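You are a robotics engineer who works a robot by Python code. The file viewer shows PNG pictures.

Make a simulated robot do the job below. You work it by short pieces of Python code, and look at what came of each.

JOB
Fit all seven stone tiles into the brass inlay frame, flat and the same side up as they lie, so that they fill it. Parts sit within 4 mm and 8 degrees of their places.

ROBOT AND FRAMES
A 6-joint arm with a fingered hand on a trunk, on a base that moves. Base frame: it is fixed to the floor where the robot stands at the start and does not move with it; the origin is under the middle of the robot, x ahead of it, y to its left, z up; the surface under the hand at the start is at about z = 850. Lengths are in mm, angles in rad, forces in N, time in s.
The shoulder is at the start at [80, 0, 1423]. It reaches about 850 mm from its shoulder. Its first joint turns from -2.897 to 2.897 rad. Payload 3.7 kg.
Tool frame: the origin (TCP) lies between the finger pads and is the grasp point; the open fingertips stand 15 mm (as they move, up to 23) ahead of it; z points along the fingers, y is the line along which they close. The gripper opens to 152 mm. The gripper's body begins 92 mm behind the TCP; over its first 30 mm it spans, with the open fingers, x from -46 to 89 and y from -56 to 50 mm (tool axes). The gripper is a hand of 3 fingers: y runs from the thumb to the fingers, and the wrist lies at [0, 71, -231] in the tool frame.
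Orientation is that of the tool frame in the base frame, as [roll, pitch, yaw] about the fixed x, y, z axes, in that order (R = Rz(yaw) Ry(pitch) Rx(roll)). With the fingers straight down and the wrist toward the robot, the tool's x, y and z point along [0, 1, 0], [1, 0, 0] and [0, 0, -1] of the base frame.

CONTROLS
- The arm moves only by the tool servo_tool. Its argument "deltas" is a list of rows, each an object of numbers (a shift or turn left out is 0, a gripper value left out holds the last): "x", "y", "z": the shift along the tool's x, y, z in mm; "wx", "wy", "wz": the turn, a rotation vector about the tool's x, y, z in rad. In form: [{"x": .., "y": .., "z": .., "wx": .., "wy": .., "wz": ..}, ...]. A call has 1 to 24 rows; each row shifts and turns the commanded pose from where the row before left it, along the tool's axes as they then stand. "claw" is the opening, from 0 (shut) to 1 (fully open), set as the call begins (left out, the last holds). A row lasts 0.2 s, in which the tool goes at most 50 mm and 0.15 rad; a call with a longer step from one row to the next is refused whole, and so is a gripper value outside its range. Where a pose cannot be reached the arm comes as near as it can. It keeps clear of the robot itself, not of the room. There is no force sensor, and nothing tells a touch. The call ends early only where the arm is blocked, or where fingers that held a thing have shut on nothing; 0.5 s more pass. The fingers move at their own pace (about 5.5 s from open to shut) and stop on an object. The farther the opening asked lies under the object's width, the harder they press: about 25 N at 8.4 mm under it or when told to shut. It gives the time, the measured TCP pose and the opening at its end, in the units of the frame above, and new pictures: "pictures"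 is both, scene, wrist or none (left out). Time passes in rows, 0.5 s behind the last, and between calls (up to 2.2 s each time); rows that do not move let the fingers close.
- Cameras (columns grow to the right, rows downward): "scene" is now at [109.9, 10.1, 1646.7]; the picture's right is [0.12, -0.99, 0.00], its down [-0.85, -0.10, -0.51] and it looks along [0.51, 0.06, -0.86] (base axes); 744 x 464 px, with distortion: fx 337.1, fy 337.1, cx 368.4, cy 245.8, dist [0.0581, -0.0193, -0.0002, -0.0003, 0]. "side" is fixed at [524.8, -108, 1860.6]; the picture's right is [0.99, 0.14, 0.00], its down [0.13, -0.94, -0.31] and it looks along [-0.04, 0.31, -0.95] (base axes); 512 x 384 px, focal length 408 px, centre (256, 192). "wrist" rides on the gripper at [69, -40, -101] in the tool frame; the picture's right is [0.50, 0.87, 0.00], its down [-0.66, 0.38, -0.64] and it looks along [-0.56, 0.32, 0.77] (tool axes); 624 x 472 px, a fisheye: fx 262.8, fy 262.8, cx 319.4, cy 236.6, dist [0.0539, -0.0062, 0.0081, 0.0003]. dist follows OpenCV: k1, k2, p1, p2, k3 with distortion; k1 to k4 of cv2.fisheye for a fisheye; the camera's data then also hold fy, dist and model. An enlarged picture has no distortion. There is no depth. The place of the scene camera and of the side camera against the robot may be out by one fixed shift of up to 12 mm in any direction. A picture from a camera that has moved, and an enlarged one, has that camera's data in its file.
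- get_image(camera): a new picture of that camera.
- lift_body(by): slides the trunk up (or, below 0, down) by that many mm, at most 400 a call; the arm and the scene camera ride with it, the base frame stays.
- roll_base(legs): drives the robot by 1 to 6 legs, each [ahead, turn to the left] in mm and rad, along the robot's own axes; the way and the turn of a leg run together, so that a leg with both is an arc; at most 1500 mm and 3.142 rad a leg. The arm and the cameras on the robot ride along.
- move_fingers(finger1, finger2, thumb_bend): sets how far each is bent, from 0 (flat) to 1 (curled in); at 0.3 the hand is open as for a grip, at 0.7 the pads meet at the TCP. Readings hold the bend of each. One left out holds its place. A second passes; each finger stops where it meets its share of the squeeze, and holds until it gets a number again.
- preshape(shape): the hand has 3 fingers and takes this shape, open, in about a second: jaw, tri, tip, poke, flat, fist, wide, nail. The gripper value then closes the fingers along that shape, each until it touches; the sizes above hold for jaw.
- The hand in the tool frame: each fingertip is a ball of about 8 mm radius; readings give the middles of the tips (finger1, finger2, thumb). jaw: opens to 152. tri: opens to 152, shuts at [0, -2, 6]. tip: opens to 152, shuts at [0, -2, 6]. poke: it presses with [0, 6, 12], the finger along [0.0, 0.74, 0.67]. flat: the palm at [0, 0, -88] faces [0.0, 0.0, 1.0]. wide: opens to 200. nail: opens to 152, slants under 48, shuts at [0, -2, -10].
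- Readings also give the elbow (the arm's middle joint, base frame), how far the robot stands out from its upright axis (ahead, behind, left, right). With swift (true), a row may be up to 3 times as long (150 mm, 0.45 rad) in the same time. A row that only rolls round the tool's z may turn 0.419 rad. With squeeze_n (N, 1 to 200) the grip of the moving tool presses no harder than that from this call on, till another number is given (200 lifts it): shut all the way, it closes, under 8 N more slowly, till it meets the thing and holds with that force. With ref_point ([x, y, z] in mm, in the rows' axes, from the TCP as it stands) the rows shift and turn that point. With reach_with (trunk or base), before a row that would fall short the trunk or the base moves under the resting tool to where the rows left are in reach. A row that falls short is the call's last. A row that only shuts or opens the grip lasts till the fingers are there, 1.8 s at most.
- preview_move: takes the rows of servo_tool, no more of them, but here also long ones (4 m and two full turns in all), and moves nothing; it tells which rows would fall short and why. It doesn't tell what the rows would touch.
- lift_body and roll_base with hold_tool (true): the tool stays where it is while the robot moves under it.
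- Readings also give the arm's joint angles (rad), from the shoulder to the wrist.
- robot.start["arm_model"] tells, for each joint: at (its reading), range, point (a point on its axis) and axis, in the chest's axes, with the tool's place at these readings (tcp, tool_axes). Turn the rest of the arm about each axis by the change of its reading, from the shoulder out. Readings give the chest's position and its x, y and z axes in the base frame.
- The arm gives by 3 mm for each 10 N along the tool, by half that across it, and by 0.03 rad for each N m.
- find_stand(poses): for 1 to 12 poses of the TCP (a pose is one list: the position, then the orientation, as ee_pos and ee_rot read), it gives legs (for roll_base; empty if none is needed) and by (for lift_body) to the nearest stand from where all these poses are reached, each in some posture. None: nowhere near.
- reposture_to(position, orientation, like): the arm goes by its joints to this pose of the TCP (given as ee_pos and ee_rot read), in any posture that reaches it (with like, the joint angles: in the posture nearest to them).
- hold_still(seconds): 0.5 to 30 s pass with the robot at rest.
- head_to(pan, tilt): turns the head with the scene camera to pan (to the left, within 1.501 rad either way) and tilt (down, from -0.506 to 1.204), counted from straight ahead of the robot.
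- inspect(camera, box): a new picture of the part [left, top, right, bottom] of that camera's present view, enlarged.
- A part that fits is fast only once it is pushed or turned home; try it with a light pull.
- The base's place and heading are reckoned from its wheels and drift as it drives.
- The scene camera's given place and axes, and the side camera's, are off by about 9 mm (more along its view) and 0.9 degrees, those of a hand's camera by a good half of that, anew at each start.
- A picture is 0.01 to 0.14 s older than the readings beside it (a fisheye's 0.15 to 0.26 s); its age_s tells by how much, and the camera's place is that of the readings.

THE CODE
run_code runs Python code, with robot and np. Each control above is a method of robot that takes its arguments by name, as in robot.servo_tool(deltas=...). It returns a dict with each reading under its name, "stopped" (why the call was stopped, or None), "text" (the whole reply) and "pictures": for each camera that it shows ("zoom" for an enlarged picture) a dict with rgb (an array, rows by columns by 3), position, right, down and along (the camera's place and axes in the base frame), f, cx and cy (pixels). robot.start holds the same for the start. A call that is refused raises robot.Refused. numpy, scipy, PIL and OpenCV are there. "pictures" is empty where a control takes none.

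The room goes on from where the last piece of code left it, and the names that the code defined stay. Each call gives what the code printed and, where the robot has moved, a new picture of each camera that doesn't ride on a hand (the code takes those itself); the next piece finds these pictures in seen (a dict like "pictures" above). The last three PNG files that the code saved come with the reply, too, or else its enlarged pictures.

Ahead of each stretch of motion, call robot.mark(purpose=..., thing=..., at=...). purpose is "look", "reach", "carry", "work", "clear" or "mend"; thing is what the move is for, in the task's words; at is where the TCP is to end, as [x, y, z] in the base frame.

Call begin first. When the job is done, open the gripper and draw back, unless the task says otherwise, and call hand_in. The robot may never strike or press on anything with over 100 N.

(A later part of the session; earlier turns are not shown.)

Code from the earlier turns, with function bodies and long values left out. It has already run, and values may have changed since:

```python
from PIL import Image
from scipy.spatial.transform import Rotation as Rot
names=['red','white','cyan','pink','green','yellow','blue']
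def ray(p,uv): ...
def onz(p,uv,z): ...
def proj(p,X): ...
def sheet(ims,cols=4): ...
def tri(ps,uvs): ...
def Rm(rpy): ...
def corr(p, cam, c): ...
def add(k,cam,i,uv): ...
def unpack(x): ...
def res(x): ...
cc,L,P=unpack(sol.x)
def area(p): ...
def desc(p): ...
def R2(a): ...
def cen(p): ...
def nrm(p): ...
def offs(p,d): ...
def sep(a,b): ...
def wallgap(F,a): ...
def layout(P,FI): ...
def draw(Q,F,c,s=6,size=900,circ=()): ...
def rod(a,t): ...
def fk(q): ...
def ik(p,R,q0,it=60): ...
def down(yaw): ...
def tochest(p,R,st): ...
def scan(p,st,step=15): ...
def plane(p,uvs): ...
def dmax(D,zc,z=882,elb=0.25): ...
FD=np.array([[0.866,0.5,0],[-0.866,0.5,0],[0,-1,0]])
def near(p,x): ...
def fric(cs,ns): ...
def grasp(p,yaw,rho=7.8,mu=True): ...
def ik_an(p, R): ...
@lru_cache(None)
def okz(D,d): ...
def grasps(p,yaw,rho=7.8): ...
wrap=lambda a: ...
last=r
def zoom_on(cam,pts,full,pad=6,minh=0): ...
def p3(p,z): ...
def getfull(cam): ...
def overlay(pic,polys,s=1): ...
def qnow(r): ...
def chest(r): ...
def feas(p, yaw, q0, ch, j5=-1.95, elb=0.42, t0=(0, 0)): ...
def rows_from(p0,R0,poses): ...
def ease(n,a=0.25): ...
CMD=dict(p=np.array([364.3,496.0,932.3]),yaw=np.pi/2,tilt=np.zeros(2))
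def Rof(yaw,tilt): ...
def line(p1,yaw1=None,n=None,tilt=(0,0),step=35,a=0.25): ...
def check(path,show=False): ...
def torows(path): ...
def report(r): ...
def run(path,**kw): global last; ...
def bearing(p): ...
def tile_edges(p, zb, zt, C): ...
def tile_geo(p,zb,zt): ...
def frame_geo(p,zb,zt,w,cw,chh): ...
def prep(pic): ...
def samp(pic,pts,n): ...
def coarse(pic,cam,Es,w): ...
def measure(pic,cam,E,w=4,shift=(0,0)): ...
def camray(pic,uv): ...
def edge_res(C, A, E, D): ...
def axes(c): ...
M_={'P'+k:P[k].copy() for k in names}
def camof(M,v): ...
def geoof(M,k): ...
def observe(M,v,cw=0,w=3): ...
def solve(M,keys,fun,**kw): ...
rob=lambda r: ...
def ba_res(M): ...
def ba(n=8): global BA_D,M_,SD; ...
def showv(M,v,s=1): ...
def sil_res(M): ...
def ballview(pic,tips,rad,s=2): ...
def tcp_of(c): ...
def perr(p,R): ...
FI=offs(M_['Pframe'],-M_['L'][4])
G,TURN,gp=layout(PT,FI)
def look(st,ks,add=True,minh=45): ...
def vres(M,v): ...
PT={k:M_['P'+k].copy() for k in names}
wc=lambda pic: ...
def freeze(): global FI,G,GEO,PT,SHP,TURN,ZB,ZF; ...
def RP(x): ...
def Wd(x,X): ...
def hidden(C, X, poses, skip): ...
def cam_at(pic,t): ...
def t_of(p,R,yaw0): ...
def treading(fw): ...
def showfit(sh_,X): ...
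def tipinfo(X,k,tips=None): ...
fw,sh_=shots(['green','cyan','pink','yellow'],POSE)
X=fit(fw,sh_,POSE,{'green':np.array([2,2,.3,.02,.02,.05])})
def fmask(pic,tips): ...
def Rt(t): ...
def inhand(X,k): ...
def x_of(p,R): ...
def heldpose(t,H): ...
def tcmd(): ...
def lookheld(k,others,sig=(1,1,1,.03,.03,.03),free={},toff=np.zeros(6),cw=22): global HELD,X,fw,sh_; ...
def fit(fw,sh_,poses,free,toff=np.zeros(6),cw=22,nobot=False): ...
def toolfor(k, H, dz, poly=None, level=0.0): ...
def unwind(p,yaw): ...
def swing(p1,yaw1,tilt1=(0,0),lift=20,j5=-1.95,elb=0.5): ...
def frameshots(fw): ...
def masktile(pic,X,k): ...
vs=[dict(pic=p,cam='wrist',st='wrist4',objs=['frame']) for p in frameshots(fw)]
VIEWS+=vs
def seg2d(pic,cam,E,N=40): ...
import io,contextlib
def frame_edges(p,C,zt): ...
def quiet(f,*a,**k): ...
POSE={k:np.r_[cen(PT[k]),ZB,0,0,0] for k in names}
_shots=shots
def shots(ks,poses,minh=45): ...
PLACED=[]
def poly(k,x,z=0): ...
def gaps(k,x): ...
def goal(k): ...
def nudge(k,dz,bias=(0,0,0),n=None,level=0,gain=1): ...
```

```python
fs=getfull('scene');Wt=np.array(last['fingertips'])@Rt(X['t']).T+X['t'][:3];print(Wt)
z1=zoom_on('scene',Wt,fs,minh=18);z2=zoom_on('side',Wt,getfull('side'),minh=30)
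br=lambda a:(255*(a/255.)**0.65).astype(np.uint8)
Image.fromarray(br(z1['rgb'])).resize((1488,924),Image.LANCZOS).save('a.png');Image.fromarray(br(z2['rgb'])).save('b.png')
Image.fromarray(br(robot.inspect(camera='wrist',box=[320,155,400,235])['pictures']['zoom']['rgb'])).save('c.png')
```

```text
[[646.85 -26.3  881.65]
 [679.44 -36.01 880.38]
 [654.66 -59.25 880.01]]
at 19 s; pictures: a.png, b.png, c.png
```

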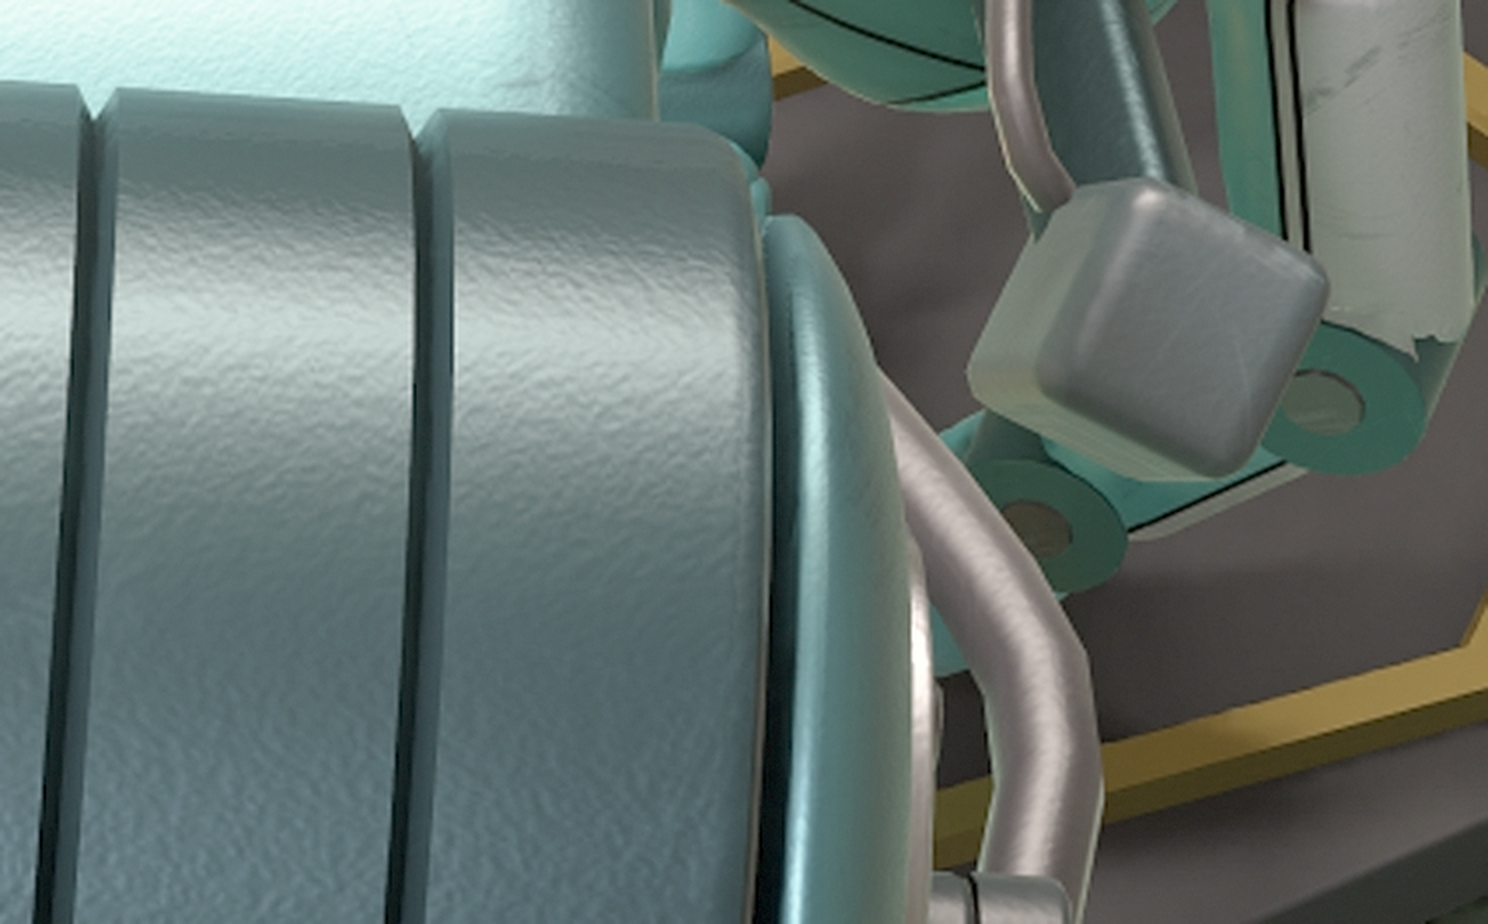

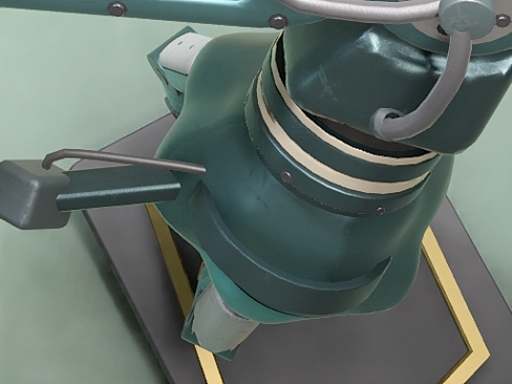

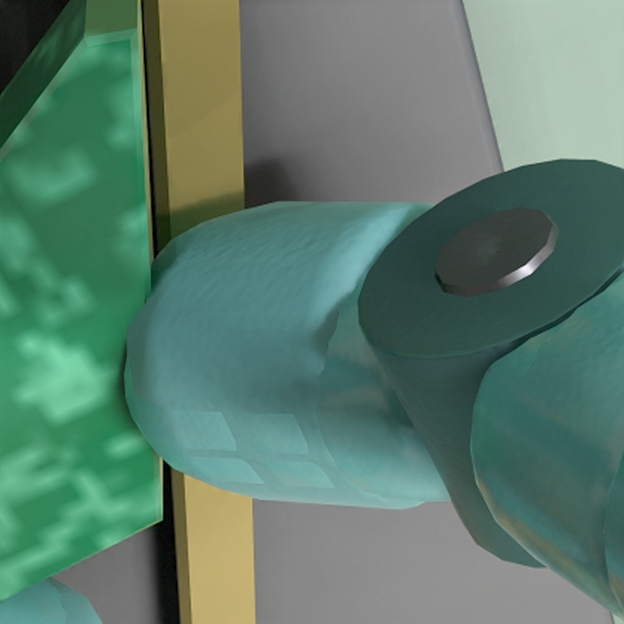

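```python
run(line(CMD['p']+[-0.2,-0.2,4.6],n=2));lookheld('green',['frame']);gaps('green',X['green'])
```

```text
t 20.3 stopped None pos [661.2, -39.3, 886.0] err [ 1.16 -0.93 -0.56] rot err mrad [-4.41  1.29 -4.88] gap 23.6 
 q [-0.052, 1.03, 0.0, 0.661, -0.693, -1.878, -1.388] chest [28.3, -0.2, 1265.7] 
 tips [[17.6, 9.6, 4.5], [-16.6, 8.5, 4.9], [0.8, -19.8, 6.2]] [0.64, 0.65, 0.64]
edges 30 rms 0.49 miss [] bad []
tool [660.82 -40.76 886.6   -0.14   0.13 163.53] +- [0.06 0.05 0.1  0.06 0.06 0.05] 
  -cmd [ 0.78 -2.39  0.04 -0.14  0.13 -0.29] -read [ 0.13 -2.   -0.77 -0.02  0.2  -0.02]
green [657.89 -42.78 870.38   3.63  -0.81 113.9 ] +- [0.34 0.12 0.45 0.76 0.63 0.28] moved [ 0.15 -1.93 -0.89 -0.07 -0.93  0.08]
in hand [ 2.21 -2.72 16.23] change [-0.05  0.09  0.14] [-0.28 -1.1  -0.07]
  tip: edge 4 rho 6.80 corner 13.1 h 10.82  to top edge 6.85
  tip: edge 3 rho 5.09 corner 12.1 h 10.60  to top edge 5.13
  tip: edge 1 rho 6.28 corner 11.6 h 11.17  to top edge 6.39
gaps green wall0 [0.48 0.81]  wall1 [1.69 1.85] | bottom over floor [5.3 5.1 4.8 5.5 6.5] | off place [0.97 0.13] -0.4
at 20 s; pictures: scene, side, a.png
```

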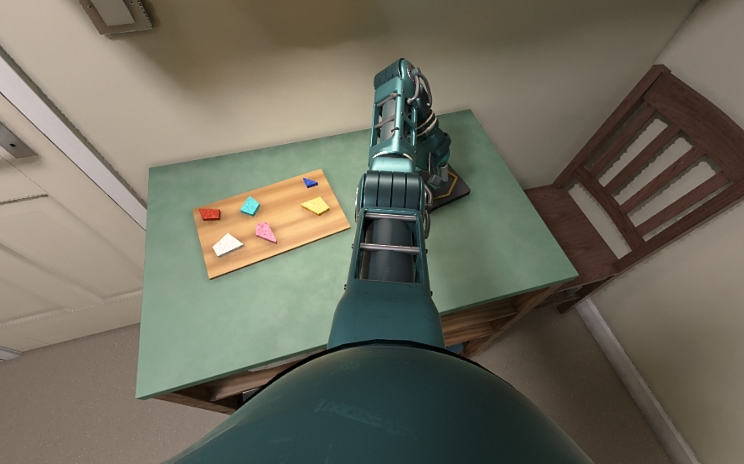

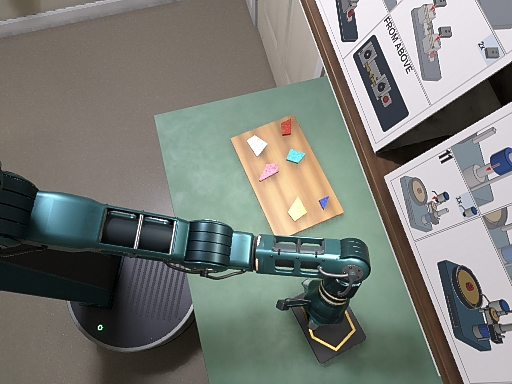

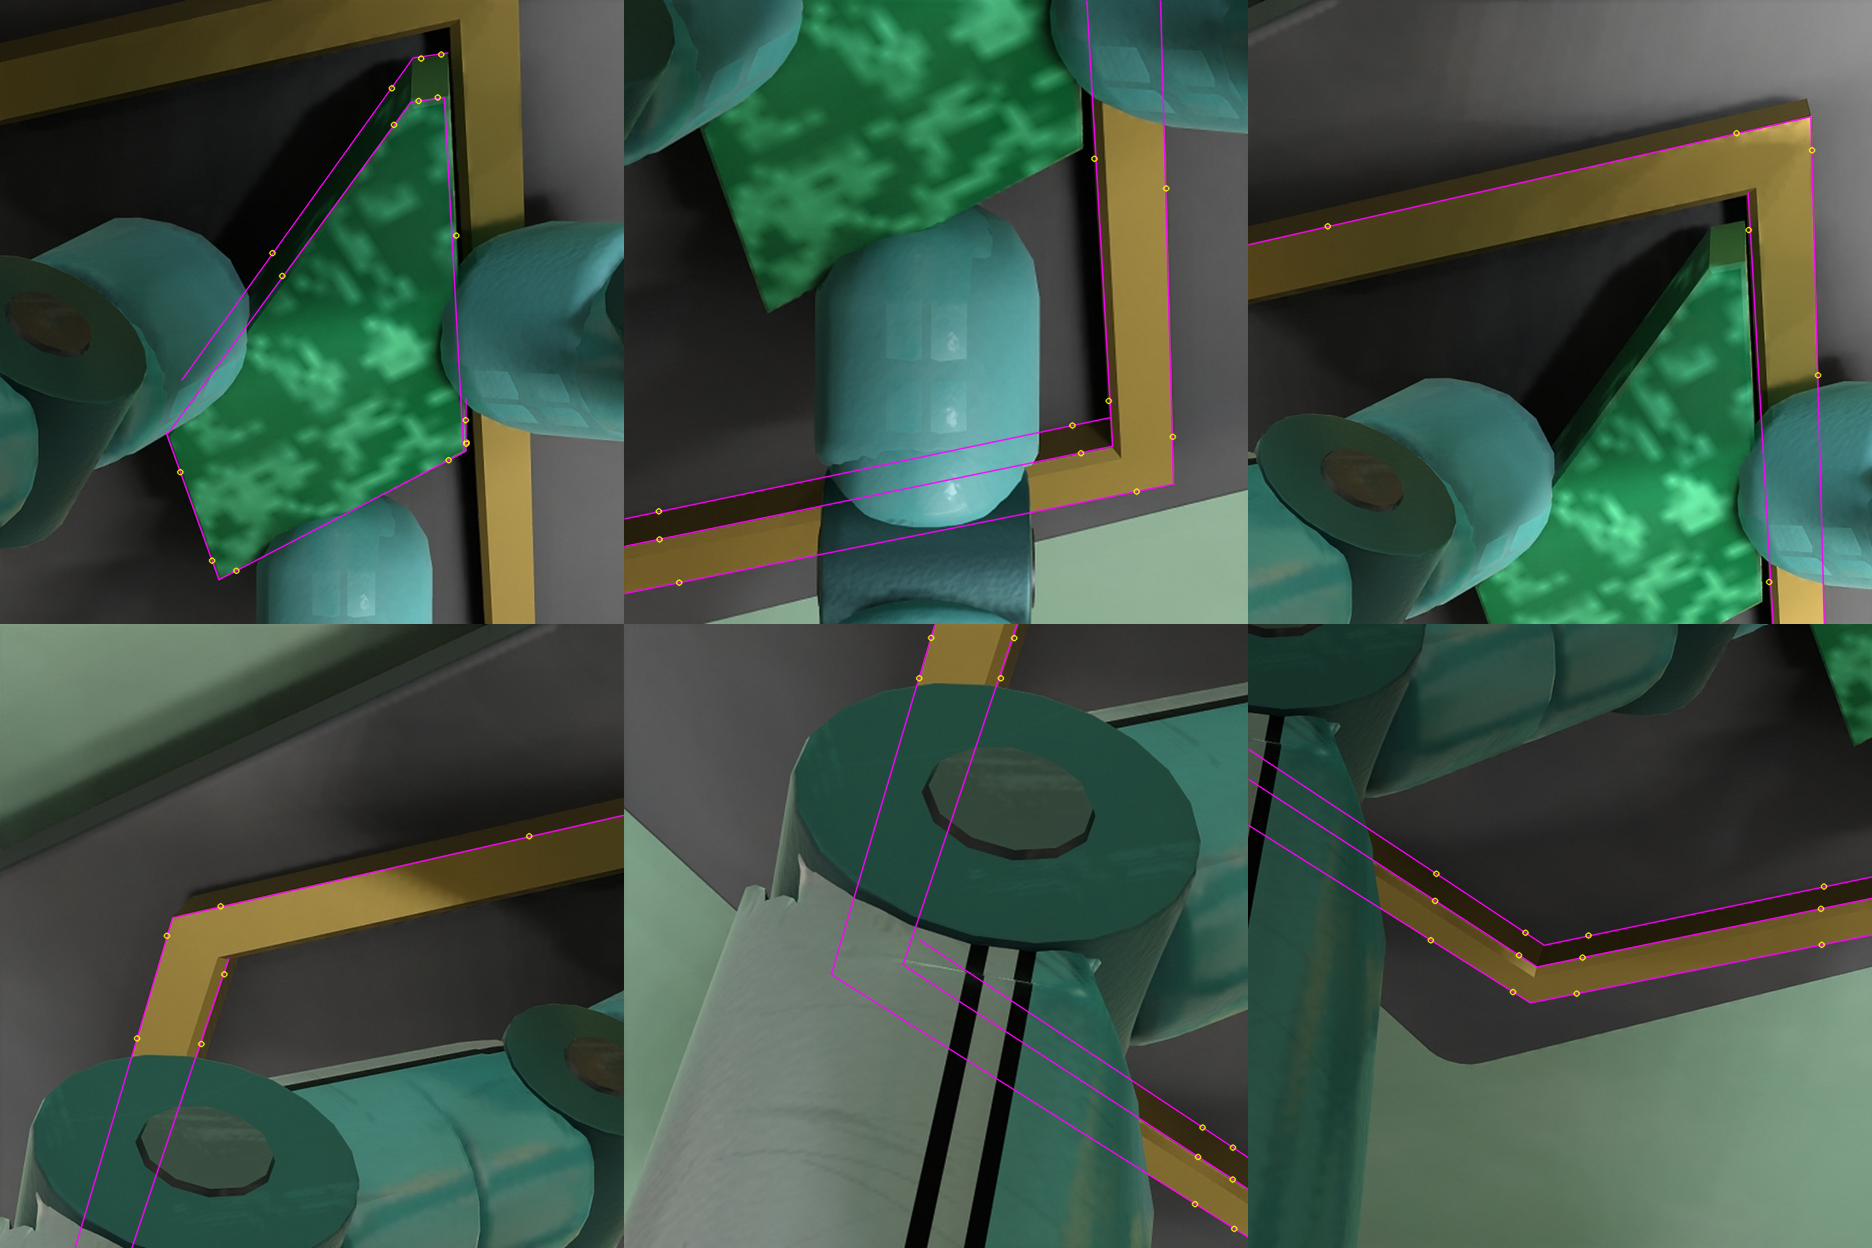

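```python
run(line(CMD['p']+[-0.6,-0.3,0.3],CMD['yaw']+0.004,n=1));lookheld('green',['frame']);gaps('green',X['green'])
```

```text
t 21.0 stopped None pos [659.3, -39.1, 886.3] err [-0.14 -0.43 -0.56] rot err mrad [-1.53  0.44  2.12] gap 24.0 
 q [-0.052, 1.018, 0.0, 0.686, -0.696, -1.883, -1.403] chest [28.4, -0.0, 1265.7] 
 tips [[17.6, 9.6, 4.5], [-16.6, 8.5, 4.9], [-0.1, -18.5, 5.3]] [0.64, 0.65, 0.64]
edges 30 rms 0.44 miss [] bad []
tool [659.8  -40.69 886.88  -0.14   0.11 164.03] +- [0.06 0.05 0.1  0.06 0.06 0.05] 
  -cmd [ 0.36 -2.02  0.03 -0.14  0.11 -0.01] -read [ 0.38 -1.04  0.39  0.03  0.15 -0.12]
green [657.   -42.64 870.44   2.98  -1.26 114.33] +- [0.35 0.13 0.46 0.76 0.66 0.28] moved [ 0.44 -0.94  0.18 -0.63 -0.33 -0.19]
in hand [ 2.13 -2.61 16.45] change [-0.08  0.11  0.22] [ 0.51 -0.63  0.09]
  tip: edge 4 rho 6.61 corner 13.2 h 11.33  to top edge 6.74
  tip: edge 3 rho 4.94 corner 12.0 h 10.73  to top edge 5.00
  tip: edge 1 rho 5.07 corner 10.8 h 12.05  to top edge 5.47
gaps green wall0 [0.25 0.31]  wall1 [0.86 0.99] | bottom over floor [5.1 4.9 5.1 5.9 6.4] | off place [0.08 0.27] 0.04
at 21 s; pictures: scene, side, a.png
```

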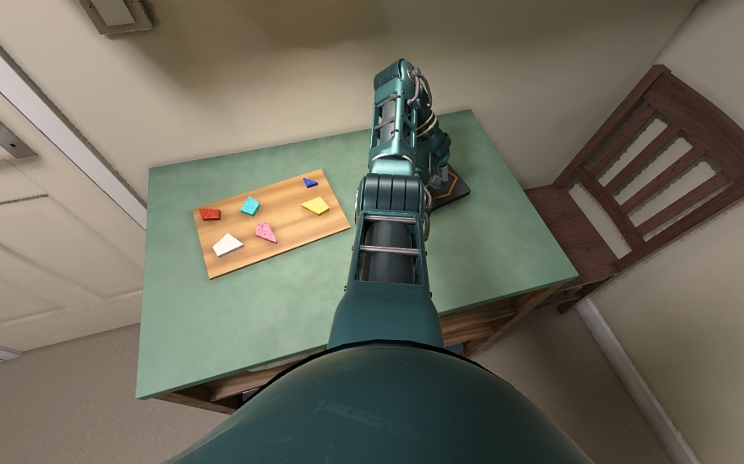

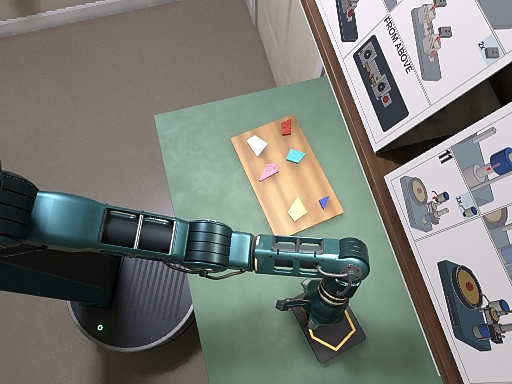

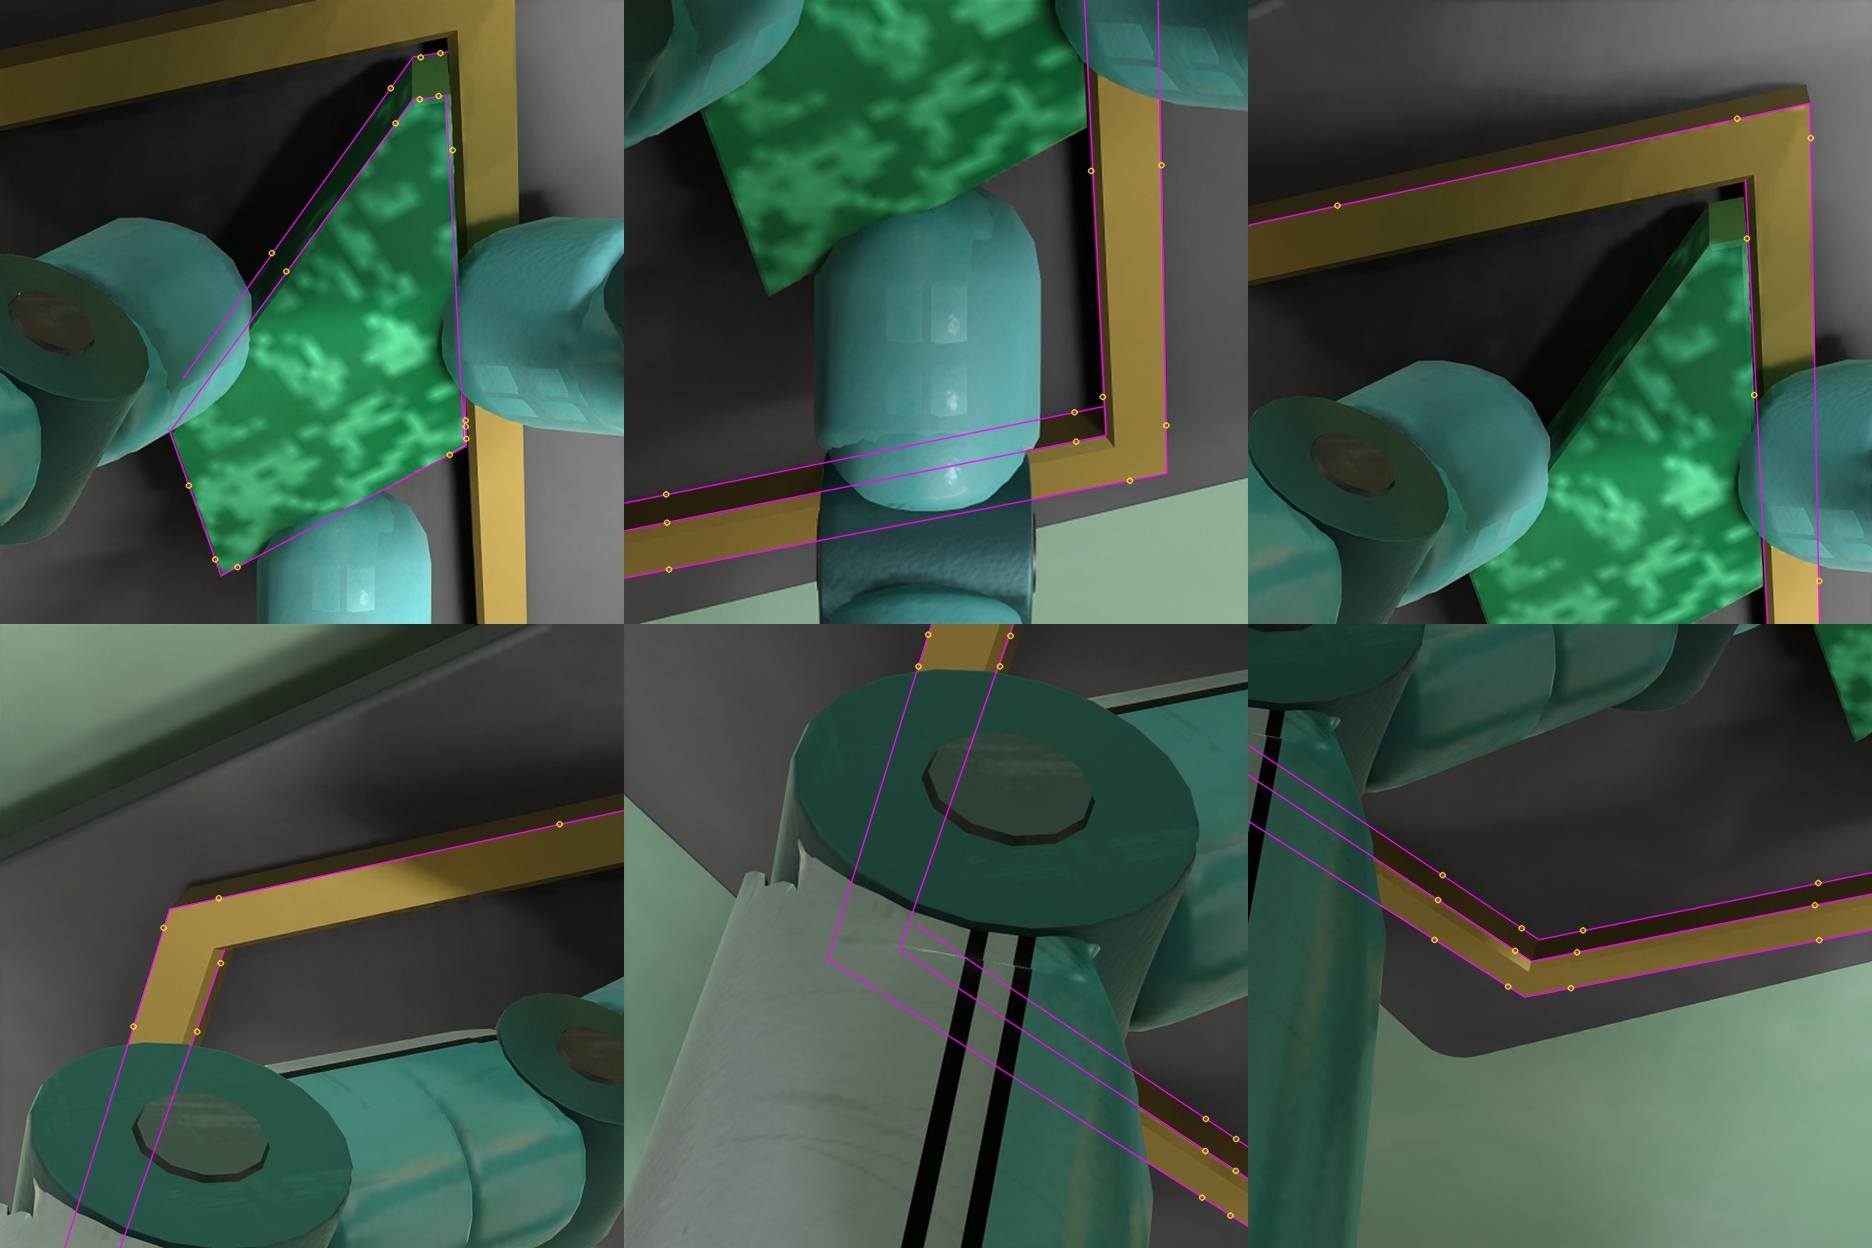

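```python
def stay(n): return [(CMD['p'].copy(),CMD['yaw'],CMD['tilt'].copy())]*n
FLAT=np.array([1,1,.05,.001,.001,.03])
def lookplaced(k,x0=None,cw=22):
    global X,fw,sh_
    ps=dict(POSE);ps[k]=np.r_[X[k][:2],ZF,0,0,X[k][5]] if x0 is None else x0;oth=[j for j in PLACED if j!=k]
    fw,sh_=shots([k]+oth+['frame'],ps)
    print('free fit');X=fit(fw,sh_,ps,{k:np.array([2,2,.99,.05,.05,.05]),**{j:FLAT for j in oth}},cw=cw);gaps(k,X[k]);Xf=X
    print('flat fit');X=fit(fw,sh_,ps,{j:FLAT for j in oth+[k]},cw=cw)
    for j in oth+[k]: POSE[j]=np.r_[X[j][:2],ZF,0,0,X[j][5]]
    if k not in PLACED: PLACED.append(k)
    for j in PLACED: gaps(j,POSE[j])
    Image.fromarray(showfit(sh_[:3],X)).save('a.png');return Xf
robot.mark(purpose='clear',thing='green stone tile',at=[float(v) for v in CMD['p']+[0,0,25]])
run(stay(1),claw=34/152);lookplaced('green');
```

```text
t 22.3 stopped None pos [659.5, -39.3, 886.1] err [ 0.06 -0.63 -0.76] rot err mrad [-1.53  0.44  2.12] gap 33.5 
 q [-0.052, 1.018, 0.0, 0.686, -0.698, -1.883, -1.403] chest [28.6, -0.1, 1265.7] 
 tips [[22.5, 12.5, 5.9], [-20.8, 12.2, 5.5], [0.6, -25.1, 6.0]] [0.61, 0.62, 0.61]
free fit
edges 28 rms 0.46 miss [] bad []
tool [659.92 -40.79 886.55  -0.21   0.11 164.05] +- [0.06 0.05 0.1  0.06 0.06 0.05] 
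  -cmd [ 0.48 -2.12 -0.3  -0.21  0.11  0.01] -read [ 0.27 -0.99  0.25 -0.    0.16 -0.11]
green [657.25 -43.74 865.97   0.65  -0.72 113.83] +- [0.38 0.13 0.48 0.74 0.65 0.18] moved [ 0.26 -1.1   1.11  0.65 -0.72 -0.51]
gaps green wall0 [1.14 1.48]  wall1 [0.7  0.87] | bottom over floor [0.8 0.7 1.1 1.4 1.3] | off place [ 0.34 -0.83] -0.47
flat fit
edges 28 rms 0.56 miss [] bad []
tool [659.92 -40.79 886.53  -0.21   0.1  164.05] +- [0.06 0.05 0.1  0.06 0.06 0.05] 
  -cmd [ 0.49 -2.11 -0.32 -0.21  0.1   0.  ] -read [ 0.27 -0.98  0.23 -0.    0.16 -0.11]
green [658.18 -43.58 864.87  -0.    -0.01 113.53] +- [0.11 0.06 0.05 0.06 0.06 0.14] moved [ 1.19 -0.93  0.01 -0.   -0.01 -0.81]
gaps green wall0 [1.16 1.69]  wall1 [1.67 1.85] | bottom over floor [0. 0. 0. 0. 0.] | off place [ 1.27 -0.66] -0.77
at 22 s; pictures: scene, side, a.png
```

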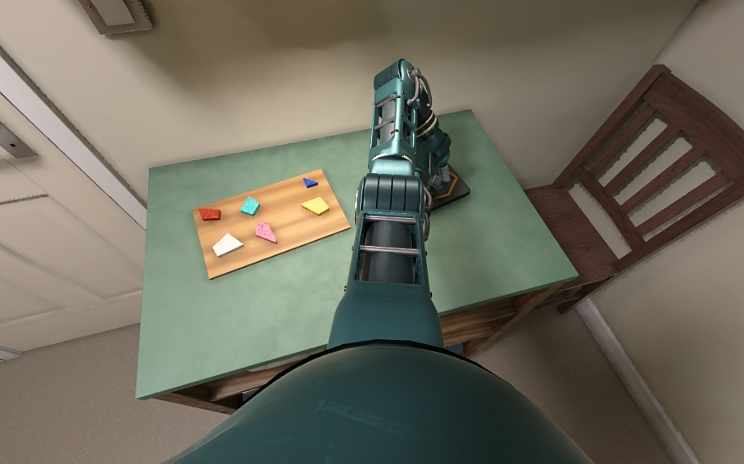

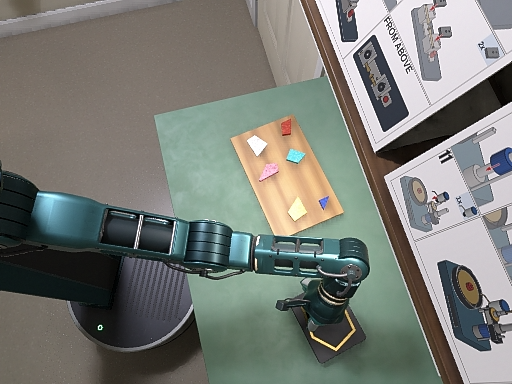

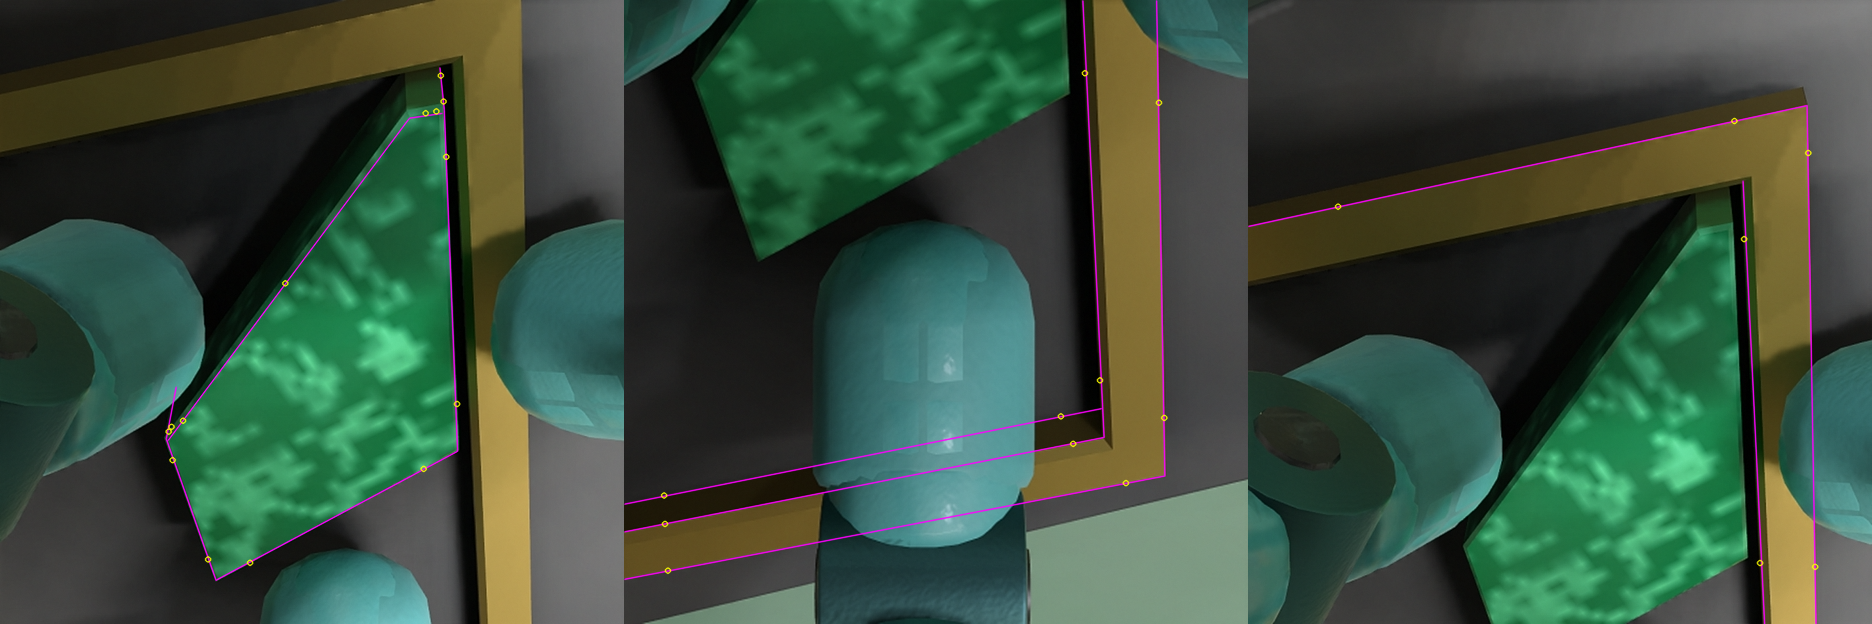

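```python
import glob,os
fl=sorted(glob.glob('*_zoom.png')+glob.glob('*/*_zoom.png'),key=lambda f:int(os.path.basename(f).split('_')[0]))
print(len(fl),os.listdir('.')[:12])
for f in fl[-60:]:
    im=Image.open(f);print(f,str(im.info)[-130:])
```

```text
120 ['now.json', '.link', 'scene_sheet.png', '.new', 'a.png', '.mark', 'c.png', 'sc_t.png', 'side_t.png', 'side_f.png', '.shown', 'sc_f.png']
pics/079_zoom.png {}
pics/082_zoom.png {}
pics/083_zoom.png {}
pics/084_zoom.png {}
pics/085_zoom.png {}
pics/089_zoom.png {}
pics/090_zoom.png {}
pics/091_zoom.png {}
pics/092_zoom.png {}
pics/096_zoom.png {}
pics/097_zoom.png {}
pics/098_zoom.png {}
pics/099_zoom.png {}
pics/107_zoom.png {}
pics/108_zoom.png {}
pics/110_zoom.png {}
pics/111_zoom.png {}
pics/112_zoom.png {}
pics/113_zoom.png {}
pics/114_zoom.png {}
pics/115_zoom.png {}
pics/118_zoom.png {}
pics/119_zoom.png {}
pics/120_zoom.png {}
pics/121_zoom.png {}
pics/122_zoom.png {}
pics/123_zoom.png {}
pics/127_zoom.png {}
pics/128_zoom.png {}
pics/129_zoom.png {}
pics/130_zoom.png {}
pics/131_zoom.png {}
pics/132_zoom.png {}
pics/137_zoom.png {}
pics/138_zoom.png {}
pics/139_zoom.png {}
pics/140_zoom.png {}
pics/141_zoom.png {}
pics/142_zoom.png {}
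pics/145_zoom.png {}
pics/147_zoom.png {}
pics/148_zoom.png {}
pics/152_zoom.png {}
pics/153_zoom.png {}
pics/154_zoom.png {}
pics/155_zoom.png {}
pics/156_zoom.png {}
pics/157_zoom.png {}
pics/162_zoom.png {}
pics/163_zoom.png {}
pics/164_zoom.png {}
pics/165_zoom.png {}
pics/166_zoom.png {}
pics/167_zoom.png {}
pics/171_zoom.png {}
pics/172_zoom.png {}
pics/173_zoom.png {}
pics/174_zoom.png {}
pics/175_zoom.png {}
pics/176_zoom.png {}
at 22 s; pictures: none, as the robot has not moved
```

```python
path=line(CMD['p']+[0,0,34],n=4);check(path);run(path)
robot.mark(purpose='reach',thing='blue stone tile',at=[*map(float,cen(PT['blue'])),864])
last=robot.preshape(shape='nail');report(last)
Wt=np.array(last['fingertips'])@Rm(last['ee_rot']).T+last['ee_pos'];print(Wt)
fs=getfull('scene');fd=getfull('side')
Image.fromarray(br(zoom_on('scene',Wt[2:],fs,minh=14)['rgb'])).save('a.png')
Image.fromarray(sheet([br(zoom_on('side',Wt[i:i+1],fd,minh=14)['rgb']) for i in range(3)],3)).save('b.png')
```

```text
min [  -0.05    1.01    0.72   -0.72   -1.98   -1.49    0.   1115.4  1123.14  892.52    0.  ] 
max [  -0.05    1.03    0.8    -0.7    -1.91   -1.42    0.   1119.27 1151.48  920.86    0.  ]
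t 23.4 stopped None pos [659.5, -40.6, 920.4] err [ 0.06 -1.93 -0.46] rot err mrad [-4.55 -2.86  3.11] gap 33.8 
 q [-0.052, 1.03, 0.0, 0.791, -0.726, -1.97, -1.484] chest [28.5, -0.1, 1265.8] 
 tips [[22.5, 12.5, 5.9], [-22.5, 13.8, 5.8], [0.6, -25.1, 6.0]] [0.61, 0.61, 0.61]
t 24.3 stopped None pos [659.4, -40.6, 919.9] err [-0.04 -1.93 -0.96] rot err mrad [-4.69  0.3   1.12] gap 142.6 
 q [-0.052, 1.03, 0.0, 0.787, -0.724, -1.97, -1.482] chest [28.6, -0.1, 1265.8] 
 tips [[71.9, 42.4, 4.9], [-71.4, 40.4, 5.9], [0.1, -83.5, 7.2]] [0.3, 0.31, 0.32]
[[ 601.87   19.86  914.73]
 [ 739.14  -21.34  913.89]
 [ 636.42 -120.91  913.08]]
at 24 s; pictures: scene, side, a.png, b.png
```

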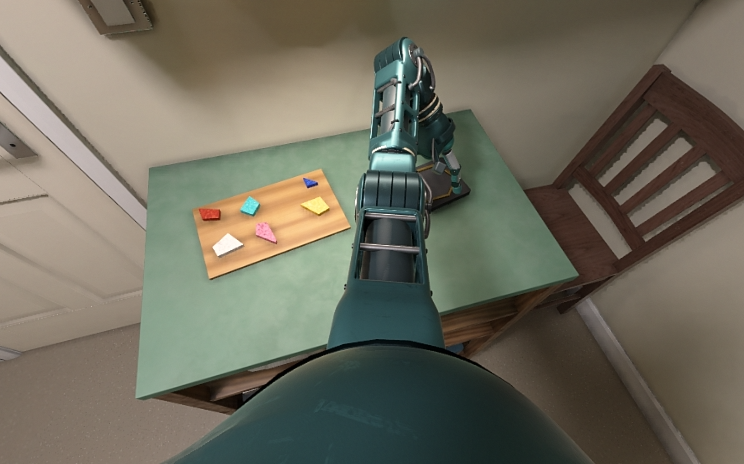

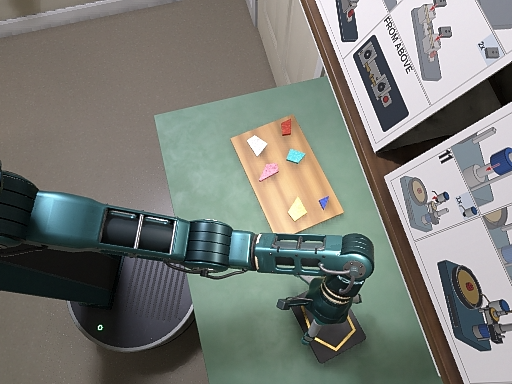

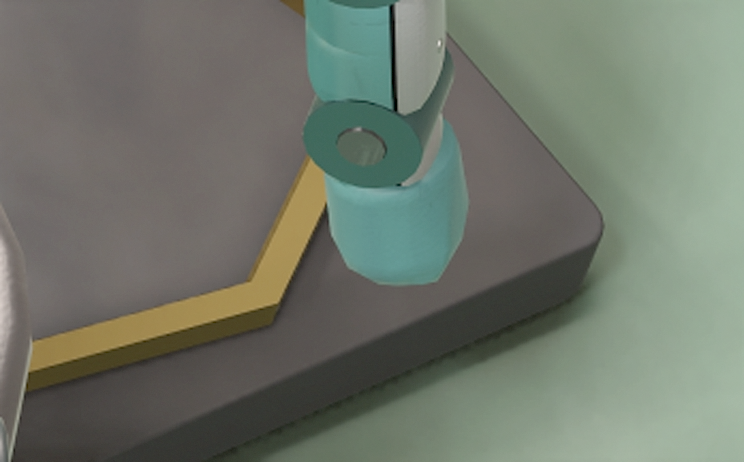

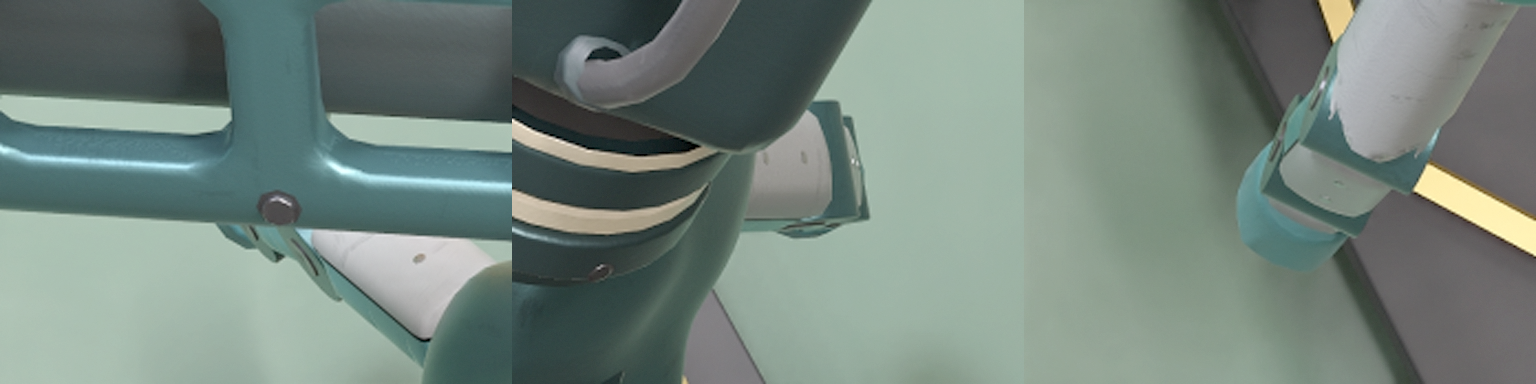

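```python
lookplaced('green',POSE['green'])
def gplan(k,d,rho=7): 
    p=poly(k,POSE[k]);g=grasp(p,unwind(cen(p),-np.pi/2+bearing(cen(p))+np.radians(d)),rho=rho);return g
def room(k,g,r):
    tips=g['c']+r*(FD@down(g['yaw']).T)[:,:2]
    print('room at r=%.0f:'%r,[min([(round(near(poly(j,POSE[j]),t)[0],1),j) for j in names if j!=k]) for t in tips],'own',[round(near(poly(k,POSE[k]),t)[0],1) for t in tips])
g=gplan('blue',-35);print(g);room('blue',g,25)
path=line(np.r_[g['c'],894],g['yaw'],n=20);check(path)
run(path,claw=34/152)
print(last['text'])
fw=getfull('wrist');Image.fromarray(fw['rgb']).resize((1248,944),Image.LANCZOS).save('b.png')
```

```text
free fit
edges 29 rms 0.57 miss [] bad []
tool [660.2  -40.71 920.99  -0.16   0.1  164.  ] +- [0.08 0.08 0.13 0.06 0.08 0.05] 
  -cmd [ 0.76 -2.04  0.14 -0.16  0.1  -0.04] -read [-1.13 -1.07 -0.23 -0.02  0.15 -0.19]
green [657.31 -43.77 865.88   0.56  -0.83 113.77] +- [0.37 0.13 0.57 0.8  0.8  0.18] moved [-0.87 -0.19  1.03  0.56 -0.83  0.25]
gaps green wall0 [1.15 1.53]  wall1 [0.75 0.92] | bottom over floor [0.6 0.6 1.  1.4 1.2] | off place [ 0.39 -0.85] -0.52
flat fit
edges 28 rms 0.7 miss [('green', 'mid', 0)] bad []
tool [660.2  -40.71 920.96  -0.16   0.09 164.  ] +- [0.08 0.08 0.13 0.06 0.08 0.05] 
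  -cmd [ 0.76 -2.04  0.11 -0.16  0.09 -0.05] -read [-1.13 -1.07 -0.26 -0.03  0.14 -0.19]
green [657.94 -43.69 864.87  -0.    -0.01 113.52] +- [0.11 0.06 0.05 0.06 0.06 0.14] moved [-0.24 -0.11  0.01 -0.   -0.01 -0.  ]
gaps green wall0 [1.18 1.71]  wall1 [1.4  1.59] | bottom over floor [0. 0. 0. 0. 0.] | off place [ 1.02 -0.77] -0.77
{'c': array([651.62, 215.49]), 'r': np.float64(15.677073689088264), 'tips': array([[640.84, 204.12],
       [647.17, 230.52],
       [666.87, 211.84]]), 'edges': [1, 0, 2], 'corner': array([12.  , 12.48, 19.57]), 'off': array([-13.79,  15.25,  -0.71]), 'mu': 0.01171875, 'dc': np.float64(1.9241086393722406), 'yaw': np.float64(4.477013147941389)}
room at r=25: [(np.float64(24.4), 'yellow'), (np.float64(57.3), 'yellow'), (np.float64(67.5), 'yellow')] own [np.float64(16.1), np.float64(16.0), np.float64(16.3)]
min [  -0.45    0.81    0.81   -0.74   -1.98   -2.5     0.   1057.15 1124.63  894.      0.  ] 
max [  -0.06    1.02    1.17   -0.43   -1.4    -1.49    0.02 1118.14 1151.3   920.68    0.  ]
t 28.6 stopped None pos [651.7, 216.4, 893.1] err [ 0.08  0.91 -0.9 ] rot err mrad [-2.78  1.27  3.17] gap 33.8 
 q [-0.454, 0.82, 0.0, 1.133, -0.428, -1.396, -2.503] chest [28.5, 0.2, 1265.8] 
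 tips [[22.3, 12.5, -10.3], [-22.0, 13.2, -10.2], [-0.4, -24.8, -10.0]] [0.66, 0.66, 0.53]
t: 28.6
ee_pos: [651.7, 216.4, 893.1]
ee_rot: [3.141, -0.003, -1.803]
finger_gap: 33.8
shape: nail
bend: [0.66, 0.66, 0.53]
fingertips: [[22.3, 12.5, -10.3], [-22.0, 13.2, -10.2], [-0.4, -24.8, -10.0]]
joint angles: [-0.454, 0.82, 0.0, 1.133, -0.428, -1.396, -2.503]
elbow: [353.3, 119.4, 1058.0]
joints allow a turn about the tool's z of: [0.873, -0.349]
trunk travel left (down, up): [-626.0, 214.0]
robot x, y, heading: [28.2, 2.7, 0.005]
stands out: [703.0, 268.0, 304.0, 304.0]
chest position: [28.5, 0.2, 1265.8]
chest axes: [[1.0, -0.0004, -0.0001], [0.0004, 1.0, -0.0002], [0.0001, 0.0002, 1.0]]
head pan, tilt: [0.122, 1.03]
at 29 s; pictures: scene, side, a.png, b.png
```

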